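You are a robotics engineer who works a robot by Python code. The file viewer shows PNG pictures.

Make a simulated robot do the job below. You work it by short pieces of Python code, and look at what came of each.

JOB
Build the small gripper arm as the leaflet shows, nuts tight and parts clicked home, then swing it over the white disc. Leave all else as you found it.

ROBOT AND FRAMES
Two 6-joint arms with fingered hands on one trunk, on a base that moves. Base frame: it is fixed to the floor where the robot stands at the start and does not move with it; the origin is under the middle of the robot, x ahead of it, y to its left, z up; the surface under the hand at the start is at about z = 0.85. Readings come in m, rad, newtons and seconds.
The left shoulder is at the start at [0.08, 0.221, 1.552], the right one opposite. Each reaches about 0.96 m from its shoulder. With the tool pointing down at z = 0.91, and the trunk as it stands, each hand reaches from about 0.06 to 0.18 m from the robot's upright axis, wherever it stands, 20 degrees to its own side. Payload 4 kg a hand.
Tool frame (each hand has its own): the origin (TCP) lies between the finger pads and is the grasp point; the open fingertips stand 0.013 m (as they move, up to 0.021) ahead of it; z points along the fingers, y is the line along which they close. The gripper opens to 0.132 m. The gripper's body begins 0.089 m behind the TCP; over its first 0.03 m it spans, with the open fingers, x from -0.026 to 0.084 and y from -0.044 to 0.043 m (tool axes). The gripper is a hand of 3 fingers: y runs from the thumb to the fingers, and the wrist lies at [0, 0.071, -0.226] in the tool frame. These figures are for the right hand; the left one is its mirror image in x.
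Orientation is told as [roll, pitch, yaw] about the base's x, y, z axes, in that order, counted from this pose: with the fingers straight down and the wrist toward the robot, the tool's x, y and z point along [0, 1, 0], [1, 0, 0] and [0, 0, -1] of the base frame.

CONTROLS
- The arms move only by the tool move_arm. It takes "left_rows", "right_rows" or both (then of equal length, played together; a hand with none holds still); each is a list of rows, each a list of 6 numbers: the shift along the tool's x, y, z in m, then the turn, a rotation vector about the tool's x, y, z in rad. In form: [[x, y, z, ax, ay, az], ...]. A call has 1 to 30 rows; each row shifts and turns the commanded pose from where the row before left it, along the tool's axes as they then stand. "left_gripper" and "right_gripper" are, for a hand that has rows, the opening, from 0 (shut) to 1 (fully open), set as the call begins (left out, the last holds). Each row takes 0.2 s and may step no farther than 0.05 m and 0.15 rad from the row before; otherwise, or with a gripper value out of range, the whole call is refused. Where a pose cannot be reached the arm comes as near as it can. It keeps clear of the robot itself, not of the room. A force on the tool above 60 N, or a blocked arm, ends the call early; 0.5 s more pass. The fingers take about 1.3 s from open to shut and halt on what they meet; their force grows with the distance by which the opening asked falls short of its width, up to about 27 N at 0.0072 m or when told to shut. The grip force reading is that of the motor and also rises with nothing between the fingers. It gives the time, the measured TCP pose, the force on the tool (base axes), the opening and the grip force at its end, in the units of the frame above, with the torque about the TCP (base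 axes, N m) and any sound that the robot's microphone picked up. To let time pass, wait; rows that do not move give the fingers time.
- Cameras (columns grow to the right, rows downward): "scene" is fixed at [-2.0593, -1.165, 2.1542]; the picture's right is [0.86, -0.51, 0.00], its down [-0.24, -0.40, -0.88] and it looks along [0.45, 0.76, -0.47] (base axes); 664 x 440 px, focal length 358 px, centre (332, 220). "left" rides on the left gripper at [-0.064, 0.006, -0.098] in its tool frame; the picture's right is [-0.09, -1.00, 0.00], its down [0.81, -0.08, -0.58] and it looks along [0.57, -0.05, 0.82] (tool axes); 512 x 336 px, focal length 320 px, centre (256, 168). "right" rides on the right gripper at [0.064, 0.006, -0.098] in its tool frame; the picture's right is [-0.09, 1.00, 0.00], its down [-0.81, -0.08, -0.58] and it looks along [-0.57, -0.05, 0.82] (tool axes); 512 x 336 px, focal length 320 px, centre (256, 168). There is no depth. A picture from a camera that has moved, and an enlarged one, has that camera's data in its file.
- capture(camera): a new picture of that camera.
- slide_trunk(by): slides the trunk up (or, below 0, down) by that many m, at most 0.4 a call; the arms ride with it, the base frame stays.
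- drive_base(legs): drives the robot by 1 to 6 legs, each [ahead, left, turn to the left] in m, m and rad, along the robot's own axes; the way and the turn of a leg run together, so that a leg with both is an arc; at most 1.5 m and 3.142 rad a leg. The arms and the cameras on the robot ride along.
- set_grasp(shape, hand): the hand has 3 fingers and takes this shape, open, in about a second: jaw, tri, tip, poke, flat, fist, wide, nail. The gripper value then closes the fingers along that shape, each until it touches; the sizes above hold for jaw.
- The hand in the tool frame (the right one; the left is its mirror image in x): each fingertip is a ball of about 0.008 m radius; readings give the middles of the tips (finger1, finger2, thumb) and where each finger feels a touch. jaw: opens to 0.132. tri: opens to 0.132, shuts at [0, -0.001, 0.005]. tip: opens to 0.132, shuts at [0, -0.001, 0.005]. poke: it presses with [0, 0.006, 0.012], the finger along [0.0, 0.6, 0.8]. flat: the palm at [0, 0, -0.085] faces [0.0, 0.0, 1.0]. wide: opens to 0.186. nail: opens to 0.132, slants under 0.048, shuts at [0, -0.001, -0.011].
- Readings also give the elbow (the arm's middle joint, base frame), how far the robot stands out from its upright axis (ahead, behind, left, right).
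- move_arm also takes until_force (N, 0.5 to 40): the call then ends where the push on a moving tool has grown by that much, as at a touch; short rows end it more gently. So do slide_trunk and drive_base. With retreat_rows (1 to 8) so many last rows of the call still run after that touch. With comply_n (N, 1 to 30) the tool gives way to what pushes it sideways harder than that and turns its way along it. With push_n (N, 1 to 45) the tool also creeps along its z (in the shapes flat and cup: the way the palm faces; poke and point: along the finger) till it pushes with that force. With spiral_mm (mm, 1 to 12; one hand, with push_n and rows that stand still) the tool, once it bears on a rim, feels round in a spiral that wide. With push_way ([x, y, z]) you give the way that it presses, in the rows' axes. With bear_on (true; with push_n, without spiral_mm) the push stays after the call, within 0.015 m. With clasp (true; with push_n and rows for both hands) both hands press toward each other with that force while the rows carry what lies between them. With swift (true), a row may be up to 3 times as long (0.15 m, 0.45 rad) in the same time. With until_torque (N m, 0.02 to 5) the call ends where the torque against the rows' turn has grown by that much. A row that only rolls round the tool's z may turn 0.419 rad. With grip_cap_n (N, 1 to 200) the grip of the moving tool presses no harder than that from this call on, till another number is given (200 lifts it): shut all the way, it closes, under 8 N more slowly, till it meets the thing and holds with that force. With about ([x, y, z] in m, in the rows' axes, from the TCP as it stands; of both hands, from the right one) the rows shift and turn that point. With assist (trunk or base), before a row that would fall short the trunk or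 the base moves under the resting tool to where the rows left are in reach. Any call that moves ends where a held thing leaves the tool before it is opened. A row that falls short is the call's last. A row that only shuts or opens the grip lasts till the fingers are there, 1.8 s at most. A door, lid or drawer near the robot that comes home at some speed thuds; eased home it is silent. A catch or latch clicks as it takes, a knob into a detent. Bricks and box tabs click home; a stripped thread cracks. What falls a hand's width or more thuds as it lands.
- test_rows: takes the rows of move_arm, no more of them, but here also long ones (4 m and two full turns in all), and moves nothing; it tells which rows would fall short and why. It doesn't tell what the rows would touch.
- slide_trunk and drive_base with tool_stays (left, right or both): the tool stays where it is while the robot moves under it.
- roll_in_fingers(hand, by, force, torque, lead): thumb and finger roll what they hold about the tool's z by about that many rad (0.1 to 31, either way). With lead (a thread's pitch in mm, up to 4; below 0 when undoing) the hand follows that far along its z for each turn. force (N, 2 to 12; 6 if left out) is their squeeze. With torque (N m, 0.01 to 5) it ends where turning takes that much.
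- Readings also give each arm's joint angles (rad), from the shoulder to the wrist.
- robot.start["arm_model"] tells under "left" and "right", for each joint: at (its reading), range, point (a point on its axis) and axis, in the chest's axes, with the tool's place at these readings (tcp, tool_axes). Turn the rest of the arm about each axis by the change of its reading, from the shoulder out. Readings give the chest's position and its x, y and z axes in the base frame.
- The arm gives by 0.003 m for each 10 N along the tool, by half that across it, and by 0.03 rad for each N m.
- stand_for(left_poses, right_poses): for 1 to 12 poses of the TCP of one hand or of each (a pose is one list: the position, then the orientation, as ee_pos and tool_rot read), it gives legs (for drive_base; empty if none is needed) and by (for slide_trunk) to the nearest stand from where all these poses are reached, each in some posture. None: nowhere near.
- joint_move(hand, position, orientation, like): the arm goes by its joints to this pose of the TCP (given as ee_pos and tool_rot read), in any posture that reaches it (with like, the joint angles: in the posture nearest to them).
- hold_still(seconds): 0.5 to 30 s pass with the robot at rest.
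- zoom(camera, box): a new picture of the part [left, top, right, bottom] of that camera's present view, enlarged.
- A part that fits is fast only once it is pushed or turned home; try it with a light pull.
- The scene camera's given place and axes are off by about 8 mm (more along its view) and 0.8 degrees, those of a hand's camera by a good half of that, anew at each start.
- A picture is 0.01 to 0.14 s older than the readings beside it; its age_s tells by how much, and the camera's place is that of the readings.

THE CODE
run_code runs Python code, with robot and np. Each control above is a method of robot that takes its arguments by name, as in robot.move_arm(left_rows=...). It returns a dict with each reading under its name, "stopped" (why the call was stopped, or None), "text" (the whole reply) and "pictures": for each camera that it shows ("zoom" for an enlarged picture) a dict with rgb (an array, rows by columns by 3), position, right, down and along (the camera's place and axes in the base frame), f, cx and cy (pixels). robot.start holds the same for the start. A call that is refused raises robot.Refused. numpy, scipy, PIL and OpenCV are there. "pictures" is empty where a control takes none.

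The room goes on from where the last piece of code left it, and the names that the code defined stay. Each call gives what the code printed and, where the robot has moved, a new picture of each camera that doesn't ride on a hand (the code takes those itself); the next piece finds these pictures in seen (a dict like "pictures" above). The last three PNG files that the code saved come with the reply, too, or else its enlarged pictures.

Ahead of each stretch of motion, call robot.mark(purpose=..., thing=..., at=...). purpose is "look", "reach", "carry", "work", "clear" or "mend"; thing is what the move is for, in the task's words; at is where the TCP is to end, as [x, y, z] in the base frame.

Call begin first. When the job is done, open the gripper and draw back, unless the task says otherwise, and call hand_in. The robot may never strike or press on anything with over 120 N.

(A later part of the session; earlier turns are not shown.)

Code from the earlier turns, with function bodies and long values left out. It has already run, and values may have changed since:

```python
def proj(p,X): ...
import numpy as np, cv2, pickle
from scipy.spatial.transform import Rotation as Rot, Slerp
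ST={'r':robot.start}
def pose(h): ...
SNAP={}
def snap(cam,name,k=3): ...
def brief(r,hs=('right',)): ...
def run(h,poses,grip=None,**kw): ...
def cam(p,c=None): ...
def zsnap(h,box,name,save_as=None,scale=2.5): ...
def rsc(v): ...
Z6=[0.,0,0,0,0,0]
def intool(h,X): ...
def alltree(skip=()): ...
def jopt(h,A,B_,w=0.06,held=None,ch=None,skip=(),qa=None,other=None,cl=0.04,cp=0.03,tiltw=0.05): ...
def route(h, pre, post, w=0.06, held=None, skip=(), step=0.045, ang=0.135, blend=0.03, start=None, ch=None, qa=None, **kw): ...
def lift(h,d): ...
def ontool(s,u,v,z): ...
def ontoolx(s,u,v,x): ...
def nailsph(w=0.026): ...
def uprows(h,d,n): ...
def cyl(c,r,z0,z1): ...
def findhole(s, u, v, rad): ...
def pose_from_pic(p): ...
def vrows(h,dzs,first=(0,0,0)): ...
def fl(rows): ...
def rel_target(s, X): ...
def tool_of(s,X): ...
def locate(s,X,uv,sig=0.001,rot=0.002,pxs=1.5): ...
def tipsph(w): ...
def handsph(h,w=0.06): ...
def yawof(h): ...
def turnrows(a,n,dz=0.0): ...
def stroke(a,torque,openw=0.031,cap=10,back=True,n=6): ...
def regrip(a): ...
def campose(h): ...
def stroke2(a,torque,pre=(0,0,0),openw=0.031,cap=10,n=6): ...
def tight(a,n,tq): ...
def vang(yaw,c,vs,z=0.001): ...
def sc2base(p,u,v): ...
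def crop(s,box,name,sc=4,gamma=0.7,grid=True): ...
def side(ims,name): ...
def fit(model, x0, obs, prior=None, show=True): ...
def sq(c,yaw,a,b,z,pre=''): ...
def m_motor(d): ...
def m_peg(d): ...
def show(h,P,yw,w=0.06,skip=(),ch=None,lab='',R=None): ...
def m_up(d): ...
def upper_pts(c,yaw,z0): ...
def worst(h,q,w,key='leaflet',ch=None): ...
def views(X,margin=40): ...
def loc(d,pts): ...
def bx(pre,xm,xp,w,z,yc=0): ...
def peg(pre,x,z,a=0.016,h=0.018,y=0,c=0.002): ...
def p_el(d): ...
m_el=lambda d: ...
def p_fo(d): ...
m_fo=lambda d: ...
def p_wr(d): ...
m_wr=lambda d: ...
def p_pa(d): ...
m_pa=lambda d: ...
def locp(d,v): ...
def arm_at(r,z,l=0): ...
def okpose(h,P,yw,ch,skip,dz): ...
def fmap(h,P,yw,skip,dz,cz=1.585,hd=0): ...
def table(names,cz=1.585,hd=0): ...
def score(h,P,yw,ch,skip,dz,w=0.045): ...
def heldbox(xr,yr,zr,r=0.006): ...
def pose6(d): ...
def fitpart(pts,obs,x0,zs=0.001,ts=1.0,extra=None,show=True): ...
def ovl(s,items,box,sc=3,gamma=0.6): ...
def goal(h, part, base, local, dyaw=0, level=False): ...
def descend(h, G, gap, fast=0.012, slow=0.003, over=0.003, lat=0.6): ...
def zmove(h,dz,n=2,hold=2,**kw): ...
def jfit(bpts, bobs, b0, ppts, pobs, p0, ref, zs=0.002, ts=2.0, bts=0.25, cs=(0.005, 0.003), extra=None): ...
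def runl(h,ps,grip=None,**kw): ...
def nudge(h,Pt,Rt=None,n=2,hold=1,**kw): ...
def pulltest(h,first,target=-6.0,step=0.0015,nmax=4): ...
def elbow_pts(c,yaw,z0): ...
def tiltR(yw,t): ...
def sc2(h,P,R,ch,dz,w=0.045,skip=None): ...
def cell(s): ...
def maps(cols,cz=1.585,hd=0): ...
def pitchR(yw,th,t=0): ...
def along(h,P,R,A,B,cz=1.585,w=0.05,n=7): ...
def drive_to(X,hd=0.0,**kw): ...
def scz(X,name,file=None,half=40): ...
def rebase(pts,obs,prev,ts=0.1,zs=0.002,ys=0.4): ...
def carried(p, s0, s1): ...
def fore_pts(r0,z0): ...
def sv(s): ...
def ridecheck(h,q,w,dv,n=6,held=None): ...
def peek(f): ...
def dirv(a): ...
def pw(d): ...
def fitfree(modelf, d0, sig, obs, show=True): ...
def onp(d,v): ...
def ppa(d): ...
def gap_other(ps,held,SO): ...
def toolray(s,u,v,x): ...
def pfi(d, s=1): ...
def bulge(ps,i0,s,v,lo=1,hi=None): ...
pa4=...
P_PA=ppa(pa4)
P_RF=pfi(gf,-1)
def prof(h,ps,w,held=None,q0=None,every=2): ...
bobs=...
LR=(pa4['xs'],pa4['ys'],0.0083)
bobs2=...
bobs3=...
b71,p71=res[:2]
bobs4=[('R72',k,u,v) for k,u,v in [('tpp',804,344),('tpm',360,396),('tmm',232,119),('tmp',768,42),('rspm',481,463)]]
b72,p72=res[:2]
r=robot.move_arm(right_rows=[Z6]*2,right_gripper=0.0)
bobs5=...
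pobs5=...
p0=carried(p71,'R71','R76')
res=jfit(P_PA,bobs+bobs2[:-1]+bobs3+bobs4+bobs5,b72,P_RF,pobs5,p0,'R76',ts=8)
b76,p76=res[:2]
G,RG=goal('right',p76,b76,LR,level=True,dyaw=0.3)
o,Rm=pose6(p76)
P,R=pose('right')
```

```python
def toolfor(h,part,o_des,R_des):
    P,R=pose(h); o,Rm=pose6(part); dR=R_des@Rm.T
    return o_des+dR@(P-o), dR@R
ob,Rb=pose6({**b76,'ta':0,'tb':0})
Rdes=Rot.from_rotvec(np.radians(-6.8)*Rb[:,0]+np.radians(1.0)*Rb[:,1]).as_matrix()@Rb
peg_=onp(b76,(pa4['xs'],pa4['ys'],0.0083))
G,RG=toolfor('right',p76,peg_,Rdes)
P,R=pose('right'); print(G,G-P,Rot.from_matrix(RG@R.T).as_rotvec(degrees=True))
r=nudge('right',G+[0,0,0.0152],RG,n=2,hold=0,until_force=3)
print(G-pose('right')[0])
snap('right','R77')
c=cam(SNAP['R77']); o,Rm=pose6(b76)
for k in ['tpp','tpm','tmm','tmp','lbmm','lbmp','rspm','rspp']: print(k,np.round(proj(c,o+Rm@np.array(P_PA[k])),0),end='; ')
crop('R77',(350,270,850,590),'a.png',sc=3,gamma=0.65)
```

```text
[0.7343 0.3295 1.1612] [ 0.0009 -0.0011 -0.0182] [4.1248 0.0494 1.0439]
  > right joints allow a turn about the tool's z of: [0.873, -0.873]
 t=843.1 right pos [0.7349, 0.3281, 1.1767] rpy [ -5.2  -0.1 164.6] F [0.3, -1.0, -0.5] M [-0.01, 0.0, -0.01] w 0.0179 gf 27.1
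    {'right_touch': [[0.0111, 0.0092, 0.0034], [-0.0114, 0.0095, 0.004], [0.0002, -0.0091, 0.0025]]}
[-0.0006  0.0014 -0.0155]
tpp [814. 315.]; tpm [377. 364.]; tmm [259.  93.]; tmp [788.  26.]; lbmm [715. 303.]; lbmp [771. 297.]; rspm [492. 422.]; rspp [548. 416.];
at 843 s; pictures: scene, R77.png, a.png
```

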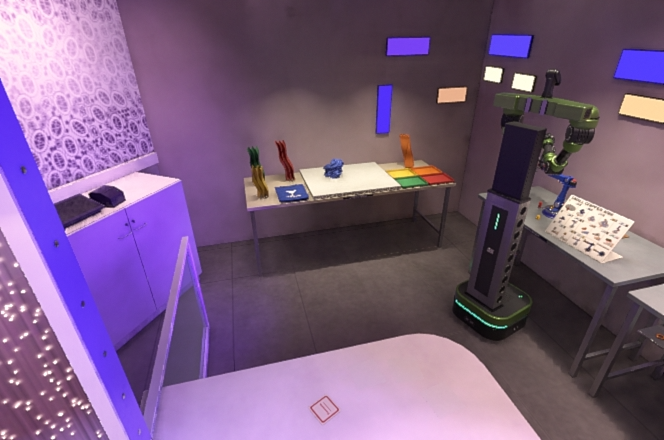

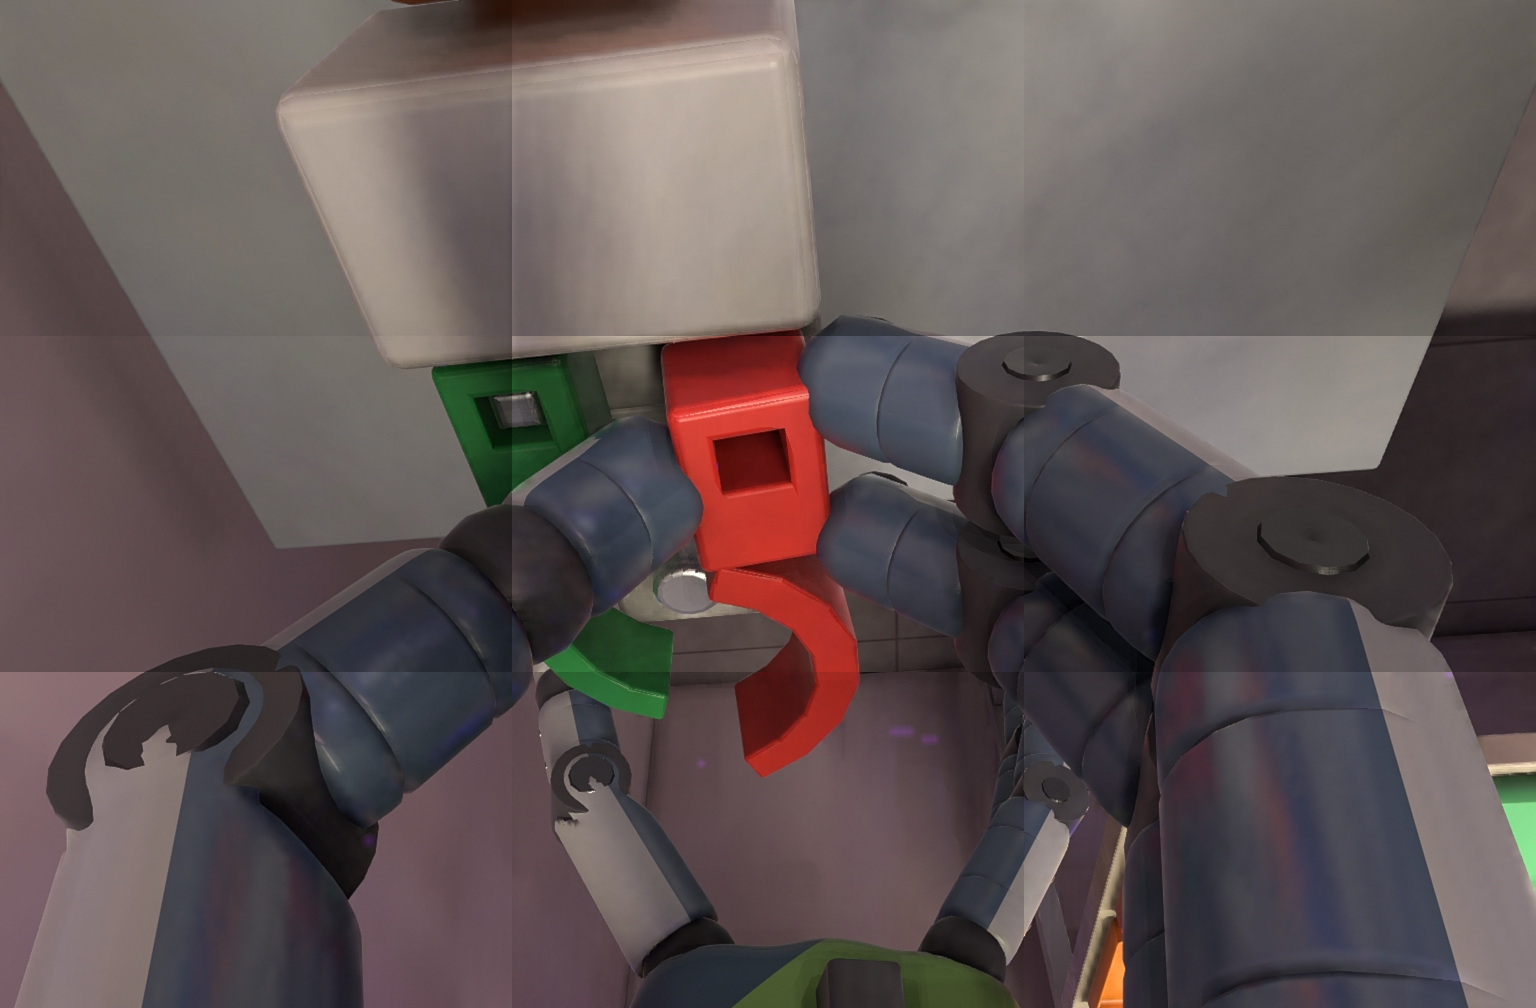

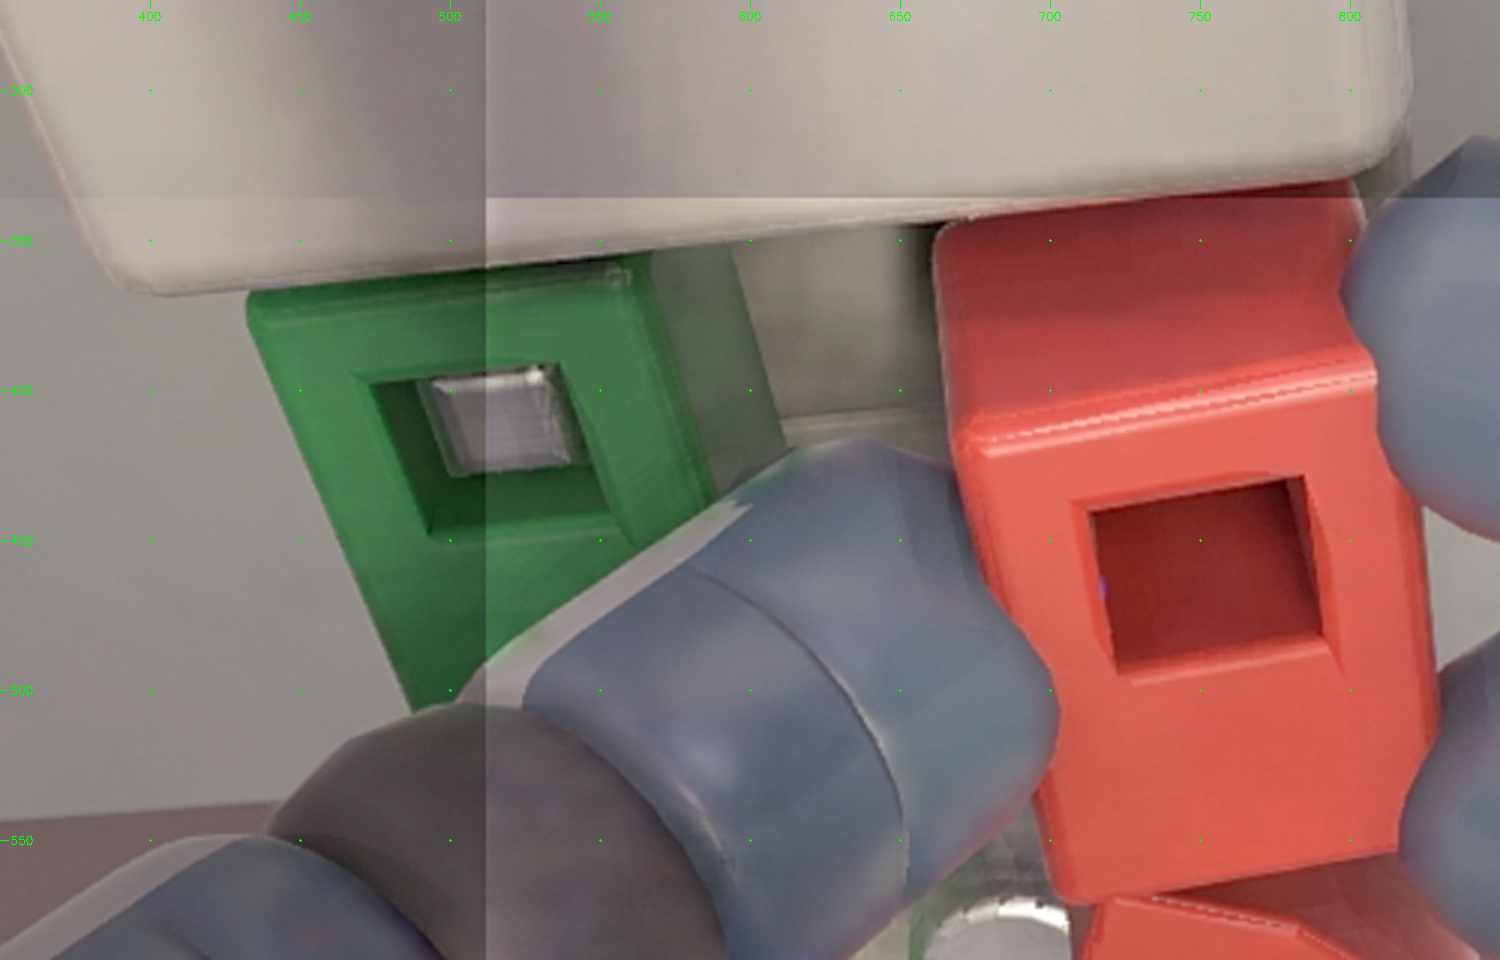

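```python
bobs6=[('R77',k,u,v) for k,u,v in [('tpp',822,326),('tpm',389,371),('tmm',273,104),('tmp',797,36),('rspm',502,429),('rspp',556,423)]]
pobs6=[('R77',k,u,v-(2 if k in('ti','to','tib') else 0)) for _,k,u,v in pobs5]
res=jfit(P_PA,bobs+bobs2[:-1]+bobs3+bobs4+bobs5+bobs6,b76,P_RF,pobs6,carried(p76,'R76','R77'),'R77',ts=4)
b77,p77=res[:2]
peg_=onp(b77,(pa4['xs'],pa4['ys'],0.0083))
P,R=pose('right'); o,Rm=pose6(p77); print(peg_-o)
```

```text
base {'x': 0.7419, 'y': 0.2921, 'z': 1.1378, 'yaw': 75.4379, 'ta': 0.1436, 'tb': -1.1258} [0.9 1.5 1.9 2.9 0.9 0.9 1.  1.  0.6 0.3 0.5 1.7 1.3 2.2 0.8 1.  0.8 1.8 1.6 2.7 0.8 1.1 0.8 2.2 0.2 4.2 1.  0.4 1.4 0.6 1.3 0.9 1.4 0.6 1.8 2.  1.4 0.2 2.9
 1.2 1.2]
part {'x': 0.7349, 'y': 0.3239, 'z': 1.1611, 'yaw': 75.6956, 'ta': -2.9627, 'tb': -6.2991} [1.6 2.2 0.6 1.3 1.1 1.3 0.4 0.8 0.1 1.2 0.9 0.8]
part in base frame [0.0292 0.0143 0.0233] +- [0.0002 0.0003 0.0004] cam corr [[ 1.3 -1.2  2.7  0.2  0.6  0.7]
 [ 5.   3.   6.5 -0.3  1.   1.4]
 [ 2.7  0.6  6.3 -1.4 -0.2  0. ]
 [ 1.7  1.6  1.8 -0.3  0.   1.1]
 [-2.9  4.9 -1.4 -0.1  1.7  0.4]] {}
[-0.0014  0.0018 -0.0151]
at 843 s; pictures: none, as the robot has not moved
```

```python
T=P+(peg_-o)
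r=run('right',[(np.r_[P[:2]+0.85*(T-P)[:2],P[2]-0.001],R)])
P,R=pose('right'); e=T-P; print(e)
if np.hypot(e[0],e[1])<0.0013:
    xy=P[:2]+0.6*e[:2]
    ps=[(np.r_[xy,P[2]+(T[2]+0.003-P[2])*(i+1)/5],R) for i in range(5)]
    r=run('right',ps,until_force=5)
    print(T-pose('right')[0])
snap('right','R78')
```

```text
> right joints allow a turn about the tool's z of: [0.873, -0.873]
 t=844.4 right pos [0.7328, 0.3301, 1.1746] rpy [ -5.2  -0.1 164.5] F [0.3, 0.5, 0.4] M [0.03, -0.01, -0.01] w 0.0179 gf 26.7
    {'right_touch': [[0.0111, 0.0086, 0.0038], [-0.012, 0.0091, 0.0041], [-0.0001, -0.0088, 0.0034]]}
[ 0.0007 -0.0002 -0.013 ]
  > right joints allow a turn about the tool's z of: [0.873, -0.873]
 t=845.8 right pos [0.7328, 0.3293, 1.1663] rpy [ -5.2  -0.1 164.6] F [-0.9, -0.4, 3.1] M [-0.01, 0.02, 0.03] w 0.0179 gf 27.1
    {'right_touch': [[0.0107, 0.0084, 0.0043], [-0.0118, 0.0088, 0.004], [0.0006, -0.0081, 0.0033]]}
[ 0.0007  0.0006 -0.0047]
at 846 s; pictures: scene, R78.png
```

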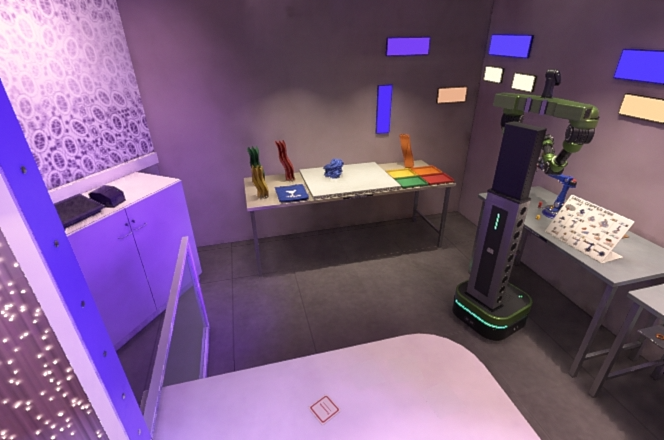

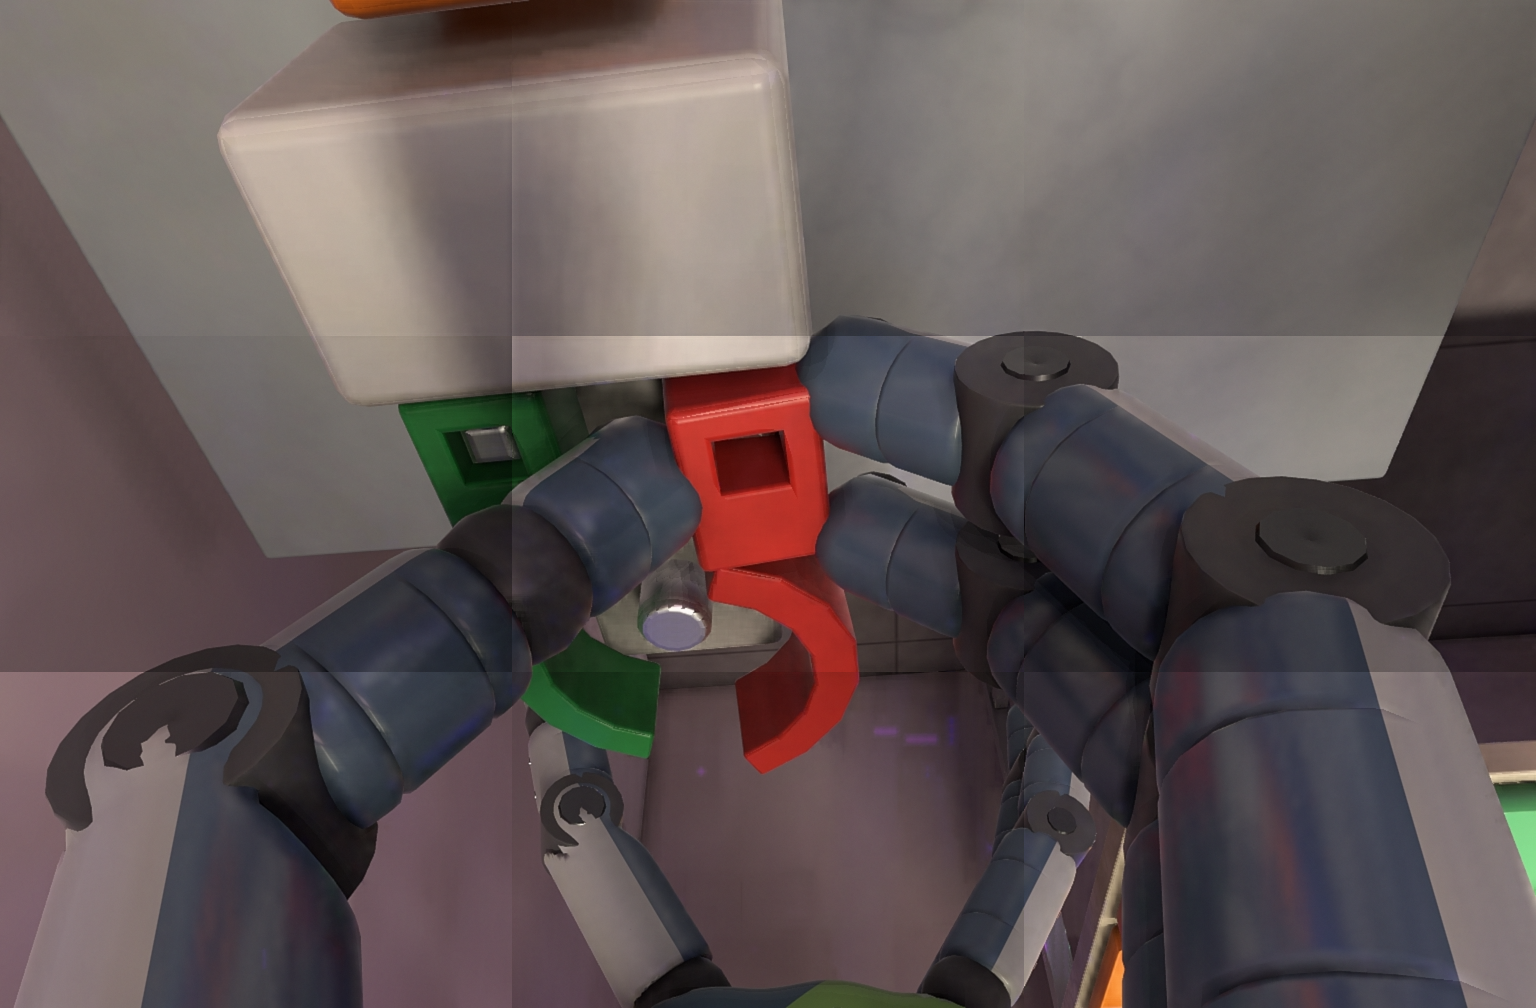

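```python
r=zmove('right',-0.0025,n=1,hold=2,until_force=4)
snap('right','R79')
zsnap('right',(130,110,290,200),'Z79',scale=2.8)
```

```text
STOPPED: stopped in row 3 (right hand): the force on the tool changed by as much as was asked; the commanded pose now lies on the row's line, as far along as the tool got
  > right joints allow a turn about the tool's z of: [0.873, -0.873]
  > stopped in row 3 (right hand): the force on the tool changed by as much as was asked; the commanded pose now lies on the row's line, as far along as the tool got
 t=847.1 right pos [0.7328, 0.3292, 1.1659] rpy [ -5.2   0.1 164.7] F [-2.1, -1.9, 1.2] M [-0.05, -0.01, 0.0] w 0.0175 gf 27.0
    {'right_mean force': [-2.35, 0.07, 5.89], 'right_touch': [[0.0117, 0.0079, 0.0042], [-0.012, 0.0089, 0.0035], [0.0003, -0.0113, 0.0031]]}
at 847 s; pictures: scene, R79.png, Z79.png
```

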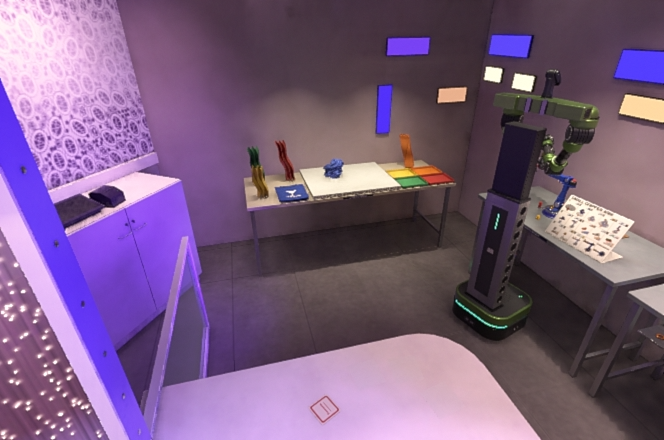

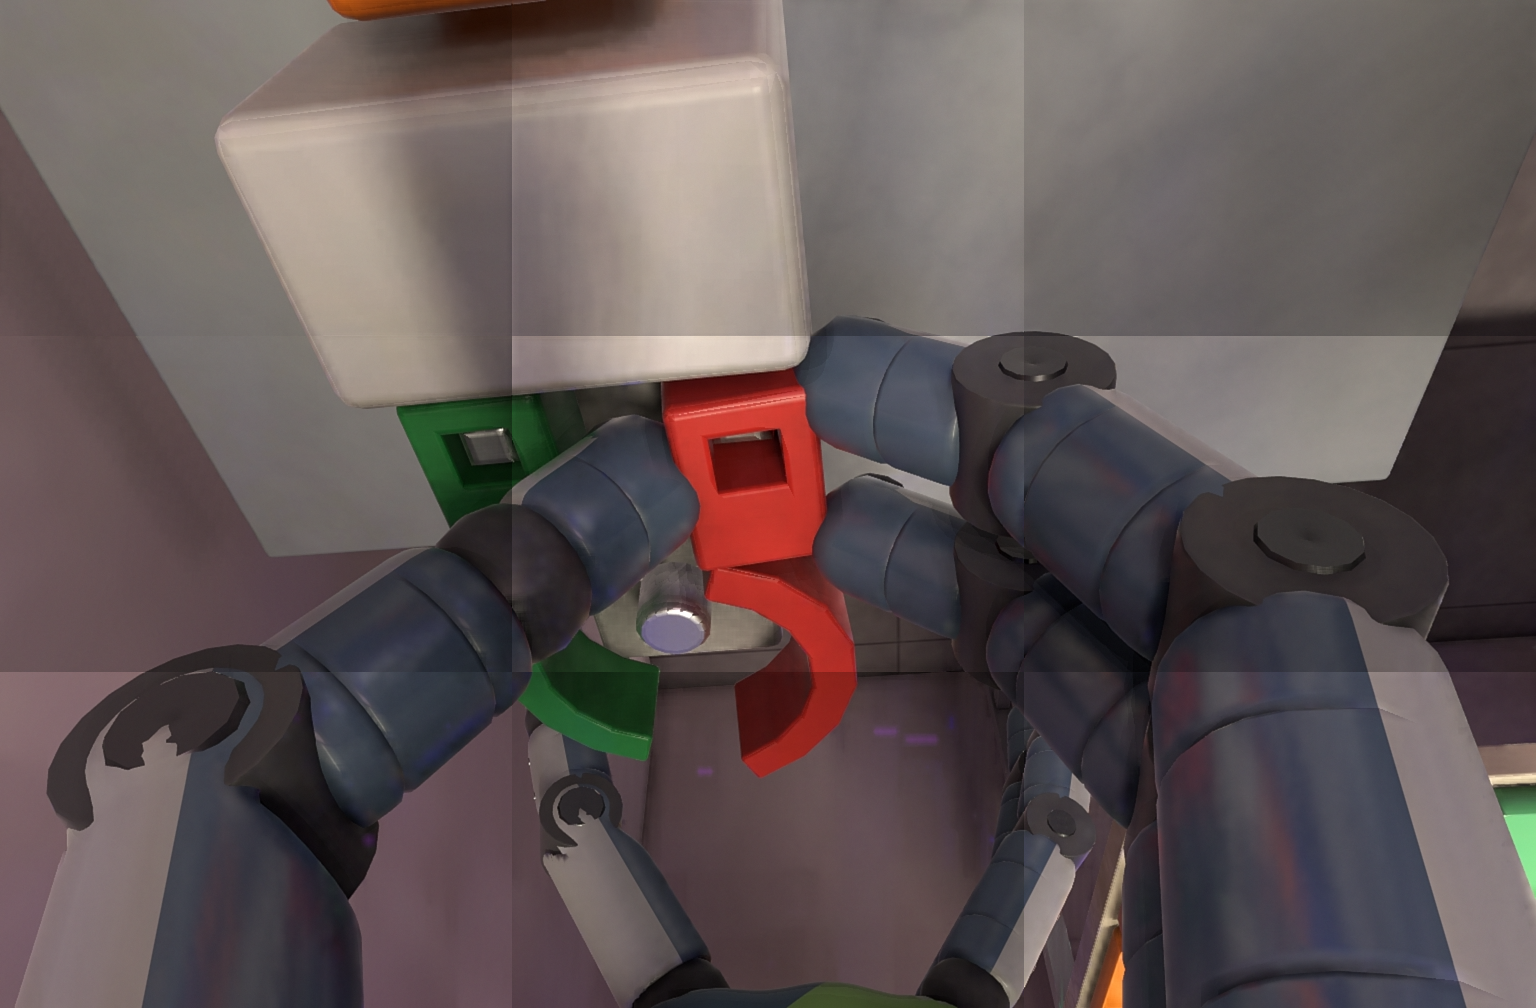

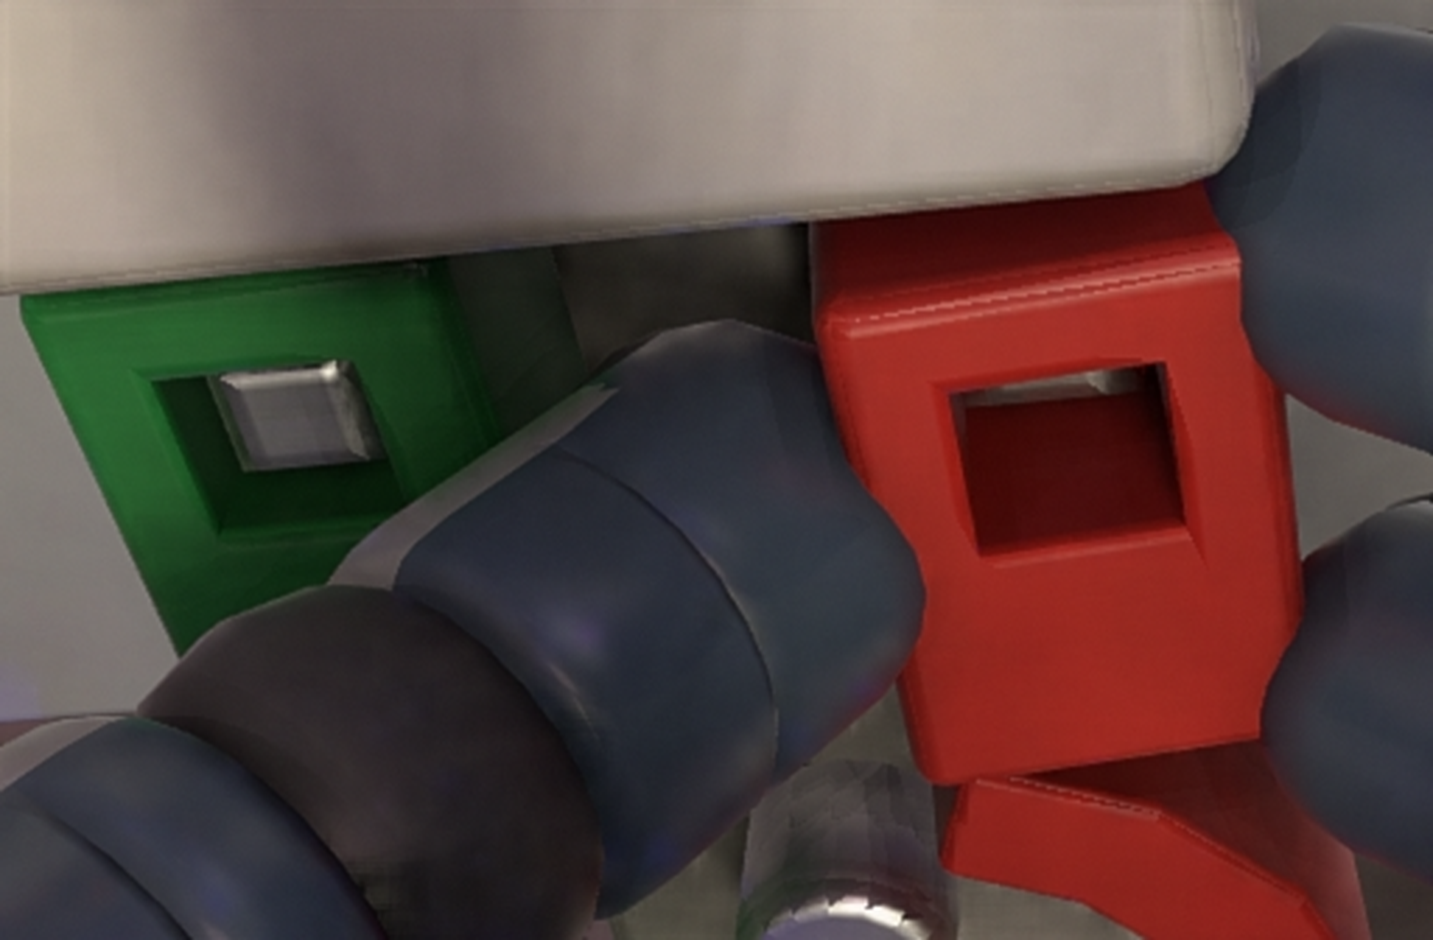

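```python
robot.mark(purpose='clear',thing='red finger',at=[float(v) for v in pose('right')[0]+[0,0,0.012]])
r=robot.move_arm(right_rows=[[0,0.0028,-0.0015,0,0,0],Z6,Z6],right_gripper=0.0255/0.132); brief(r)
snap('right','R80')
print(ST['r']['right_fingertips'])
```

```text
> right joints allow a turn about the tool's z of: [0.873, -0.873]
 t=848.1 right pos [0.731, 0.3302, 1.1665] rpy [ -5.3   0.1 164.7] F [-0.7, -0.7, 0.3] M [0.0, -0.02, 0.0] w 0.0233 gf 0.1
    {'right_mean force': [-0.32, -0.62, 0.39], 'right_touch': [None, None, [-0.0001, -0.0177, 0.0048]]}
[[0.012, 0.0166, 0.0051], [-0.0118, 0.0166, 0.0039], [0.0001, -0.018, 0.0033]]
at 852 s; pictures: scene, R80.png
```

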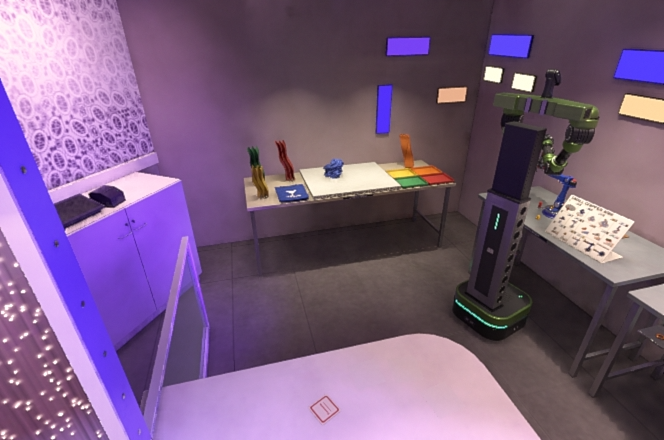

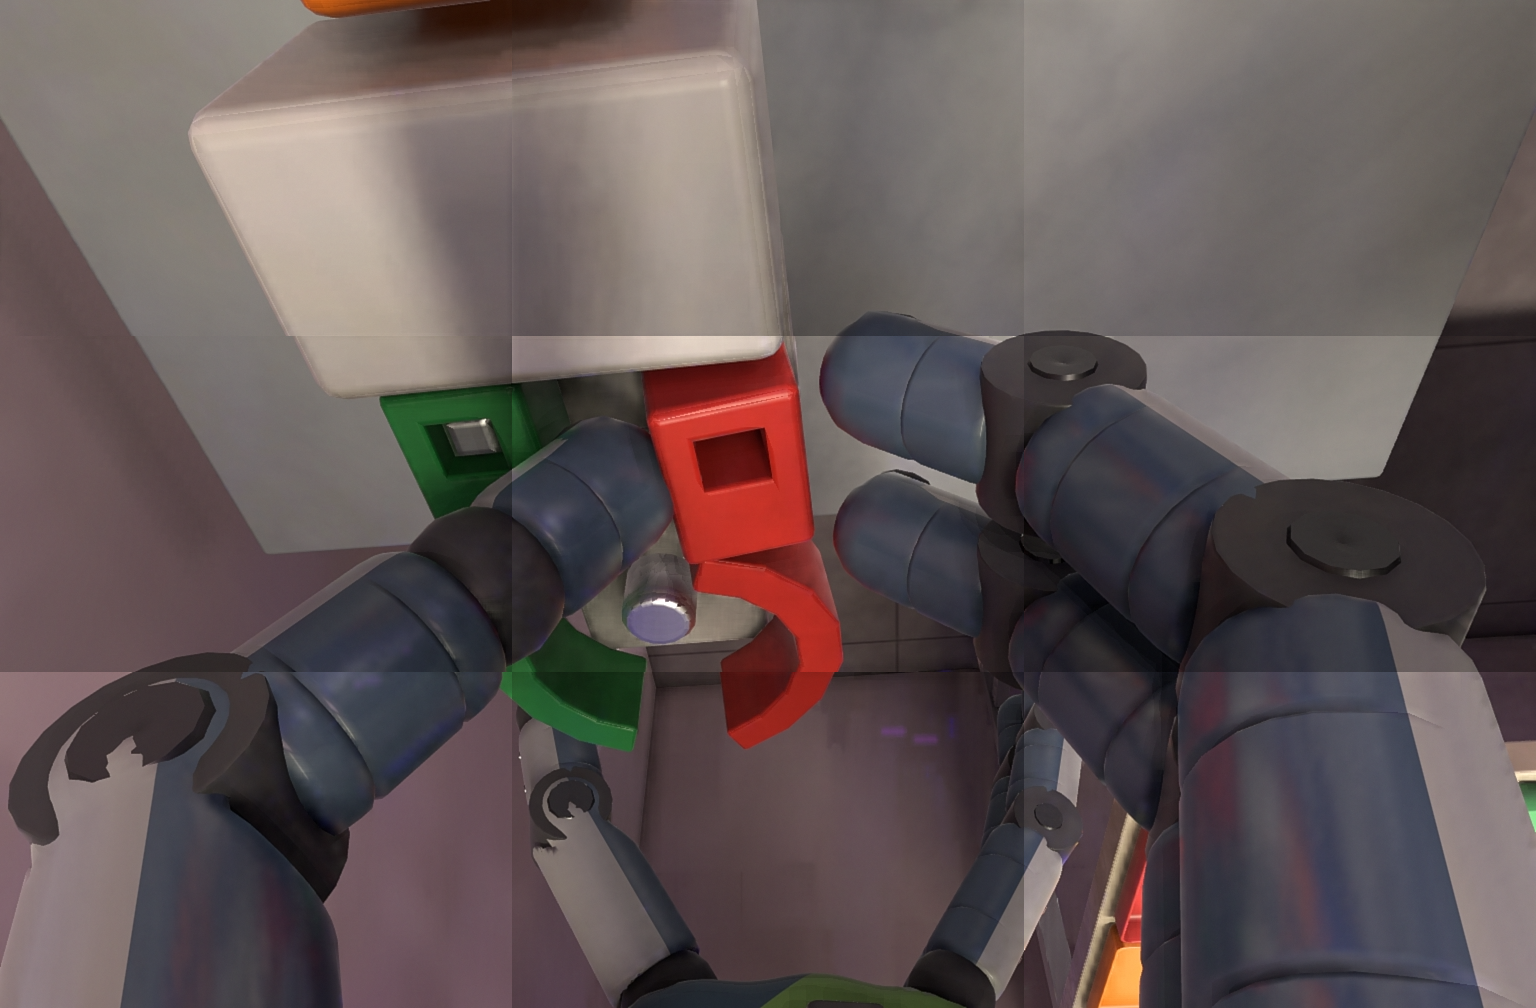

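```python
r=robot.move_arm(right_rows=[[0,-0.0012,-0.0025,0,0,0],[0,-0.0008,-0.003,0,0,0]]); brief(r)
snap('right','R81')
print(ST['r']['right_fingertips'])
```

```text
> right joints allow a turn about the tool's z of: [0.873, -0.873]
 t=852.9 right pos [0.7328, 0.3303, 1.1742] rpy [ -5.3   0.1 164.7] F [0.9, -0.5, -0.6] M [0.02, 0.0, 0.02] w 0.0247 gf 0.0
[[0.0121, 0.0172, 0.0053], [-0.0116, 0.018, 0.0038], [-0.0002, -0.0203, 0.0023]]
at 853 s; pictures: scene, R81.png
```

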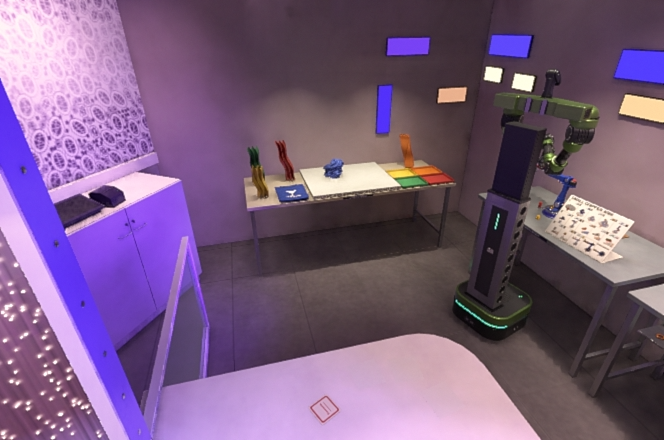

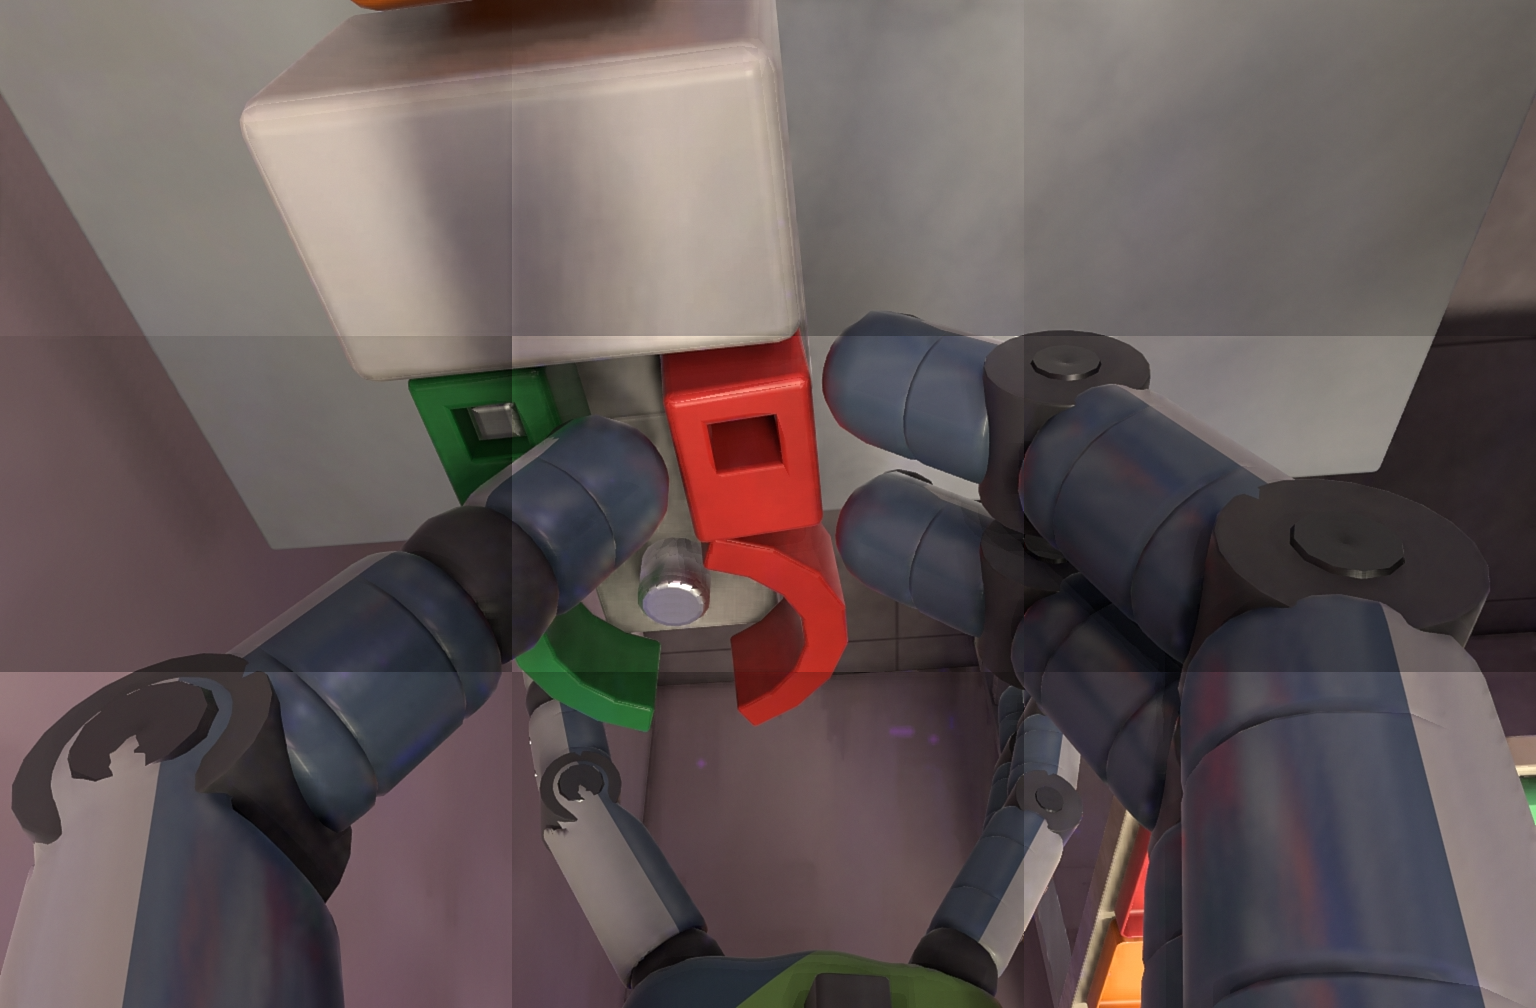

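```python
crop('R81',(640,320,870,740),'a.png',sc=3.2,gamma=0.8)
bobs7=[('R81',k,u,v) for k,u,v in [('tpp',803,338),('tpm',360,383),('tmm',236,114),('tmp',774,43),('rspm',483,441)]]
pobs7=[('R81',k,u,v) for k,u,v in [('tmm',664,400),('tmp',808,373),('tpp',823,523),('tpm',701,545),('hmm',708,424),('hmp',776,414),('hpp',782,464),('hpm',716,474),('ti',735,707),('to',753,726),('ri',705,568),('tib',731,638)]]
p0=dict(p77); p0['z']-=0.009; p0['ta']=-8
res=jfit(P_PA,bobs+bobs2[:-1]+bobs3+bobs4+bobs5+bobs6+bobs7,b77,P_RF,pobs7,p0,'R81',ts=8,zs=0.004)
b81,p81=res[:2]
ob,Rb=pose6(b81); o,Rm=pose6(p81); print('rel rot',Rot.from_matrix(Rb.T@Rm).as_rotvec(degrees=True))
for k in ['bmm','bmp','bpp','bpm','tib','hc','tmm','tmp']: print(k,np.round(Rb.T@(o+Rm@np.array(P_RF[k])-ob),4))
P,R=pose('right')
print('tips in palm frame',[np.round(Rb.T@(P+R@np.array(t)-ob),4) for t in ST['r']['right_fingertips']])
```

```text
base {'x': 0.7422, 'y': 0.2909, 'z': 1.1364, 'yaw': 75.5, 'ta': 0.1658, 'tb': -1.0206} [0.7 1.5 2.  2.8 0.9 0.9 1.  0.9 0.6 0.3 0.6 1.8 1.4 2.2 0.9 1.1 0.7 1.9 1.5 2.7 0.9 1.1 0.9 2.3 0.2 4.1 1.  0.5 1.5 0.5 1.3 0.9 1.3 0.7 1.9 2.3 1.2 0.3 1.5
 0.3 1.7 1.5 1.5 0.8 2.9 2.4]
part {'x': 0.7342, 'y': 0.3237, 'z': 1.1509, 'yaw': 75.5316, 'ta': -7.2998, 'tb': -4.16} [1.  5.1 1.9 2.  0.7 1.  1.7 1.8 3.  1.2 1.2 1.7]
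part in base frame [0.0298 0.0158 0.0146] +- [0.0003 0.0005 0.0006] cam corr [[ 1.  -0.5  3.3  0.7 -0.6 -0.6]
 [ 4.7  3.6  7.4  0.1 -0.1  0.1]
 [ 2.4  1.1  7.2 -0.9 -1.4 -1.4]
 [ 1.5  2.2  2.5  0.2 -1.2 -0.3]
 [-3.1  5.8 -0.5  0.4  0.6 -1. ]
 [-4.4 -0.2 -1.5  0.3 -0.6 -1.2]] {}
rel rot [-4.908   6.4417  0.1026]
bmm [0.0211 0.0071 0.0163]
bmp [0.0209 0.0245 0.0148]
bpp [0.0472 0.0244 0.0119]
bpm [0.0473 0.007  0.0134]
tib [0.0905 0.0066 0.0085]
hc [0.0315 0.017  0.0295]
tmm [0.0227 0.0084 0.0312]
tmp [0.0226 0.0258 0.0297]
tips in palm frame [array([0.0246, 0.0358, 0.0318]), array([0.0481, 0.0362, 0.0353]), array([ 0.0361, -0.0019,  0.0353])]
at 853 s; pictures: a.png
```

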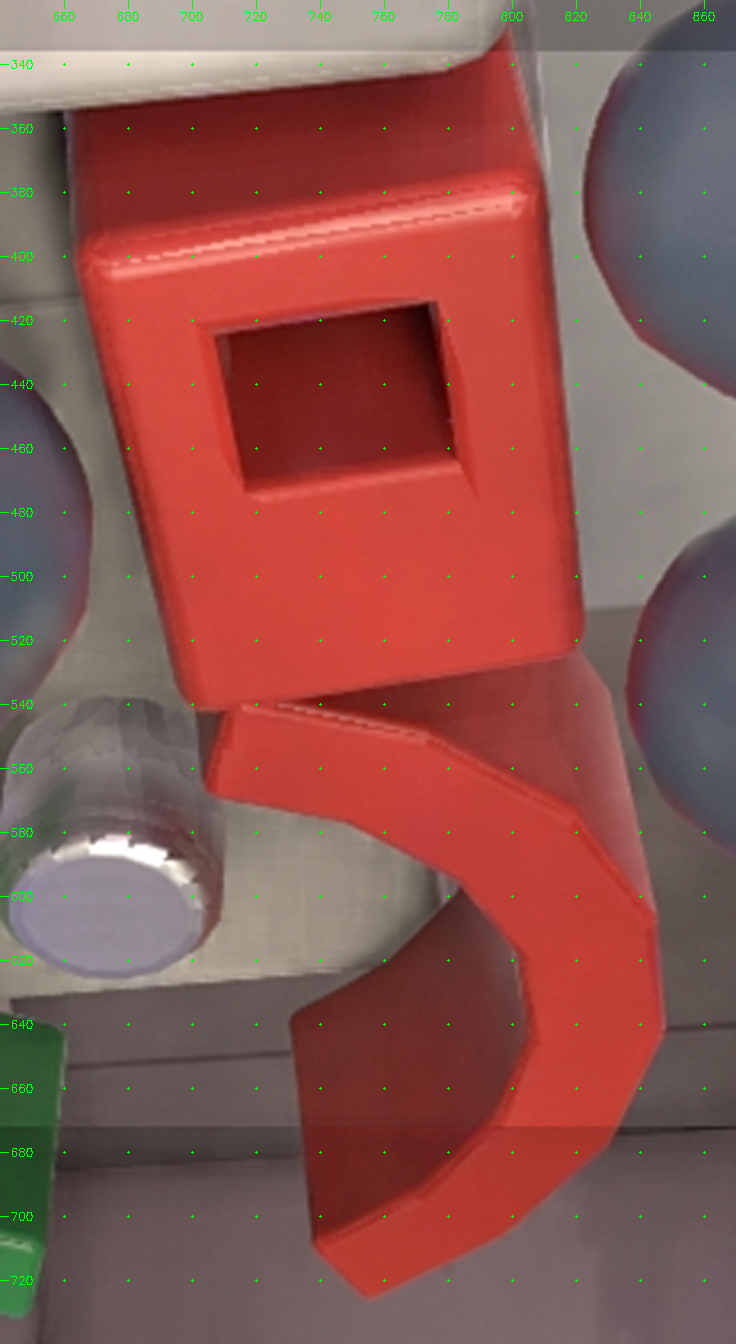

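```python
P,R=pose('right')
th=Rb.T@(P+R@np.array([-0.0002,-0.0203,0.003])-ob); print(th)
d=Rb@(np.array([0.0300,0.0155,0.0425])-th)
robot.mark(purpose='work',thing='red finger',at=[float(v) for v in P+d-[0,0,0.013]])
ps=[(P+[0,0,0.006],R),(P+d*[0.5,0.5,0]+[0,0,0.009],R),(P+d,R)]
r=run('right',ps,until_force=3)
P2,R2=pose('right'); print(Rb.T@(P2+R2@np.array(ST['r']['right_fingertips'][2])-ob))
snap('right','R82')
c=cam(SNAP['R82'])
for k in ['tpp','tpm','tmm','tmp','rspm']: print(k,np.round(proj(c,ob+Rb@np.array(P_PA[k])),0),end='; ')
```

```text
[ 0.0362 -0.0019  0.0346]
  > right joints allow a turn about the tool's z of: [0.698, -0.873]
 t=854.9 right pos [0.7147, 0.3302, 1.1822] rpy [ -5.3   0.1 164.7] F [1.0, 0.6, 0.9] M [0.01, -0.03, 0.0] w 0.0252 gf 0.0
    {'right_touch': [None, None, [0.0042, -0.0233, 0.0142]]}
[0.0317 0.0128 0.0419]
tpp [667. 329.]; tpm [266. 372.]; tmm [136. 127.]; tmp [614.  67.]; rspm [393. 426.];
at 855 s; pictures: scene, R82.png
```

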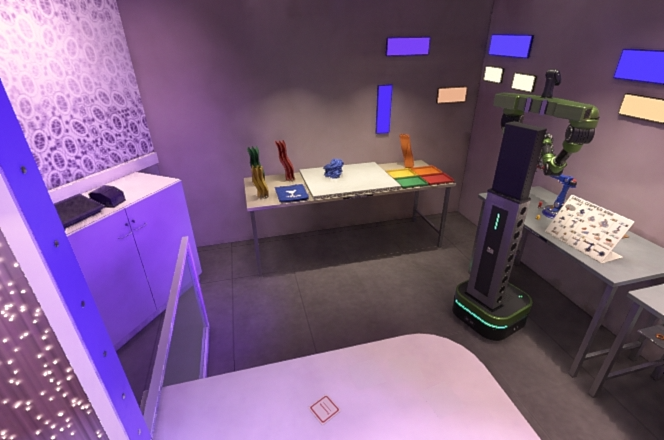

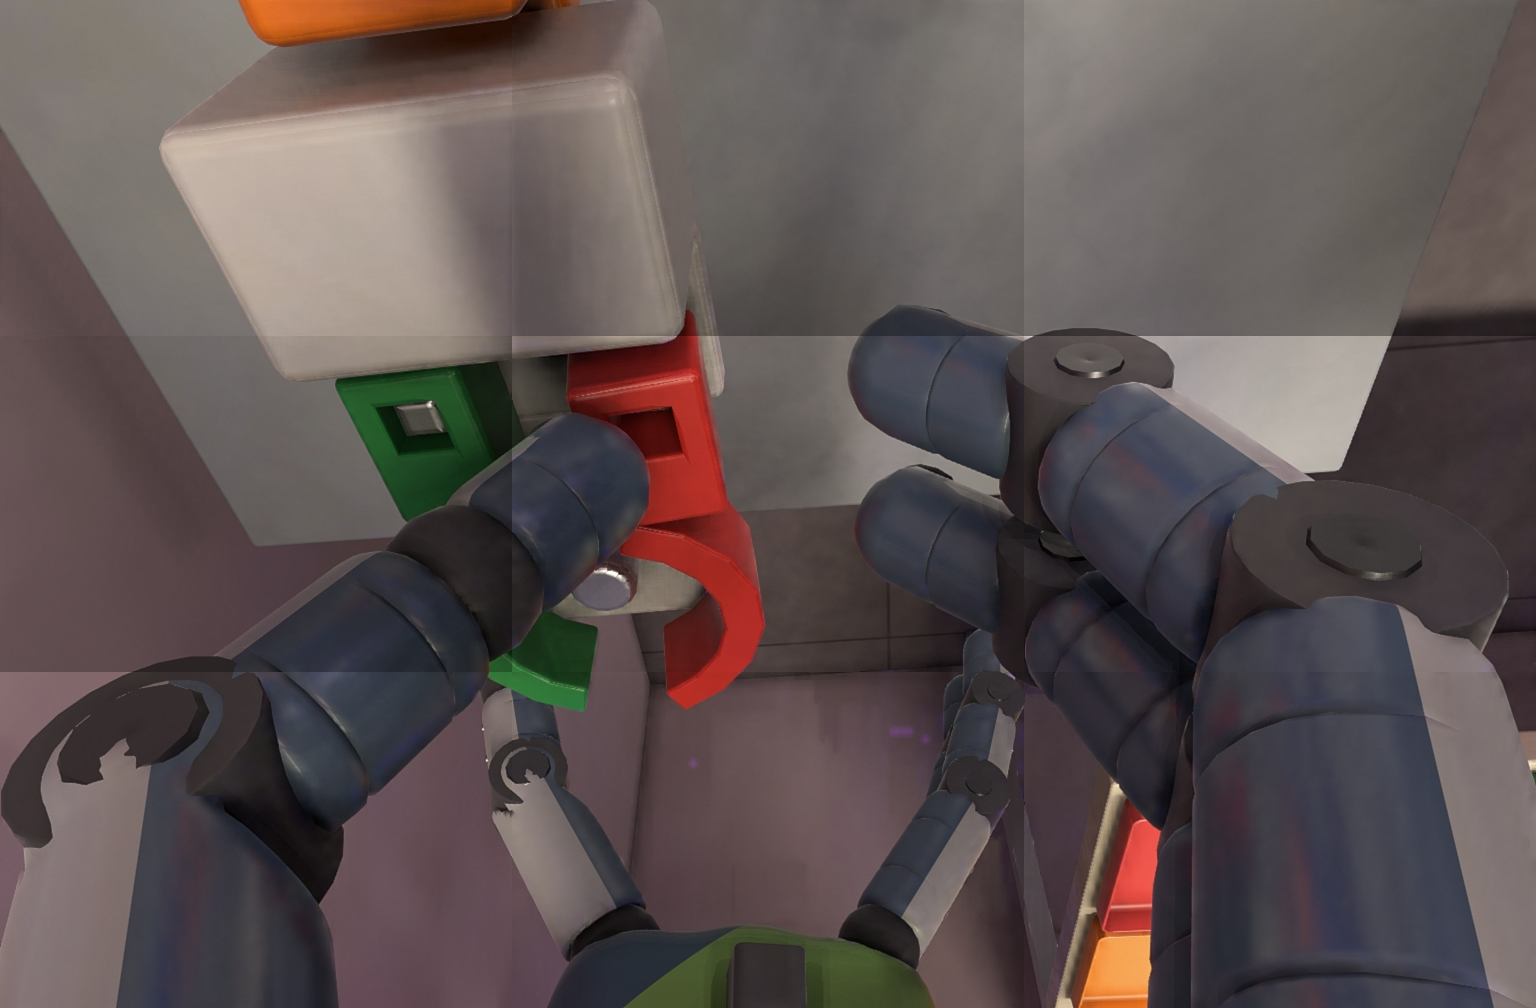

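```python
P,R=pose('right')
ps=[(P+0.002*Rb[:,1]*min(1,(i+1)/2)+[0,0,-0.0025*(i+1)],R) for i in range(5)]
r=run('right',ps,until_force=7)
print(ST['r']['right_fingertips'])
snap('right','R83')
```

```text
STOPPED: stopped in row 5 (right hand): the force on the tool changed by as much as was asked; the commanded pose now lies on the row's line, as far along as the tool got
  > right joints allow a turn about the tool's z of: [0.698, -0.873]
  > heard: snap
  > stopped in row 5 (right hand): the force on the tool changed by as much as was asked; the commanded pose now lies on the row's line, as far along as the tool got
 t=856.7 right pos [0.7115, 0.3295, 1.174] rpy [ -5.3   0.2 164.7] F [-0.1, -1.9, 3.9] M [-0.01, -0.08, 0.02] w 0.024 gf 0.0
    {'right_touch': [None, None, [0.0017, -0.0214, 0.0134]]}
[[0.0124, 0.0198, 0.0059], [-0.0126, 0.0198, 0.0049], [0.0, -0.0205, 0.0045]]
at 857 s; pictures: scene, R83.png
```

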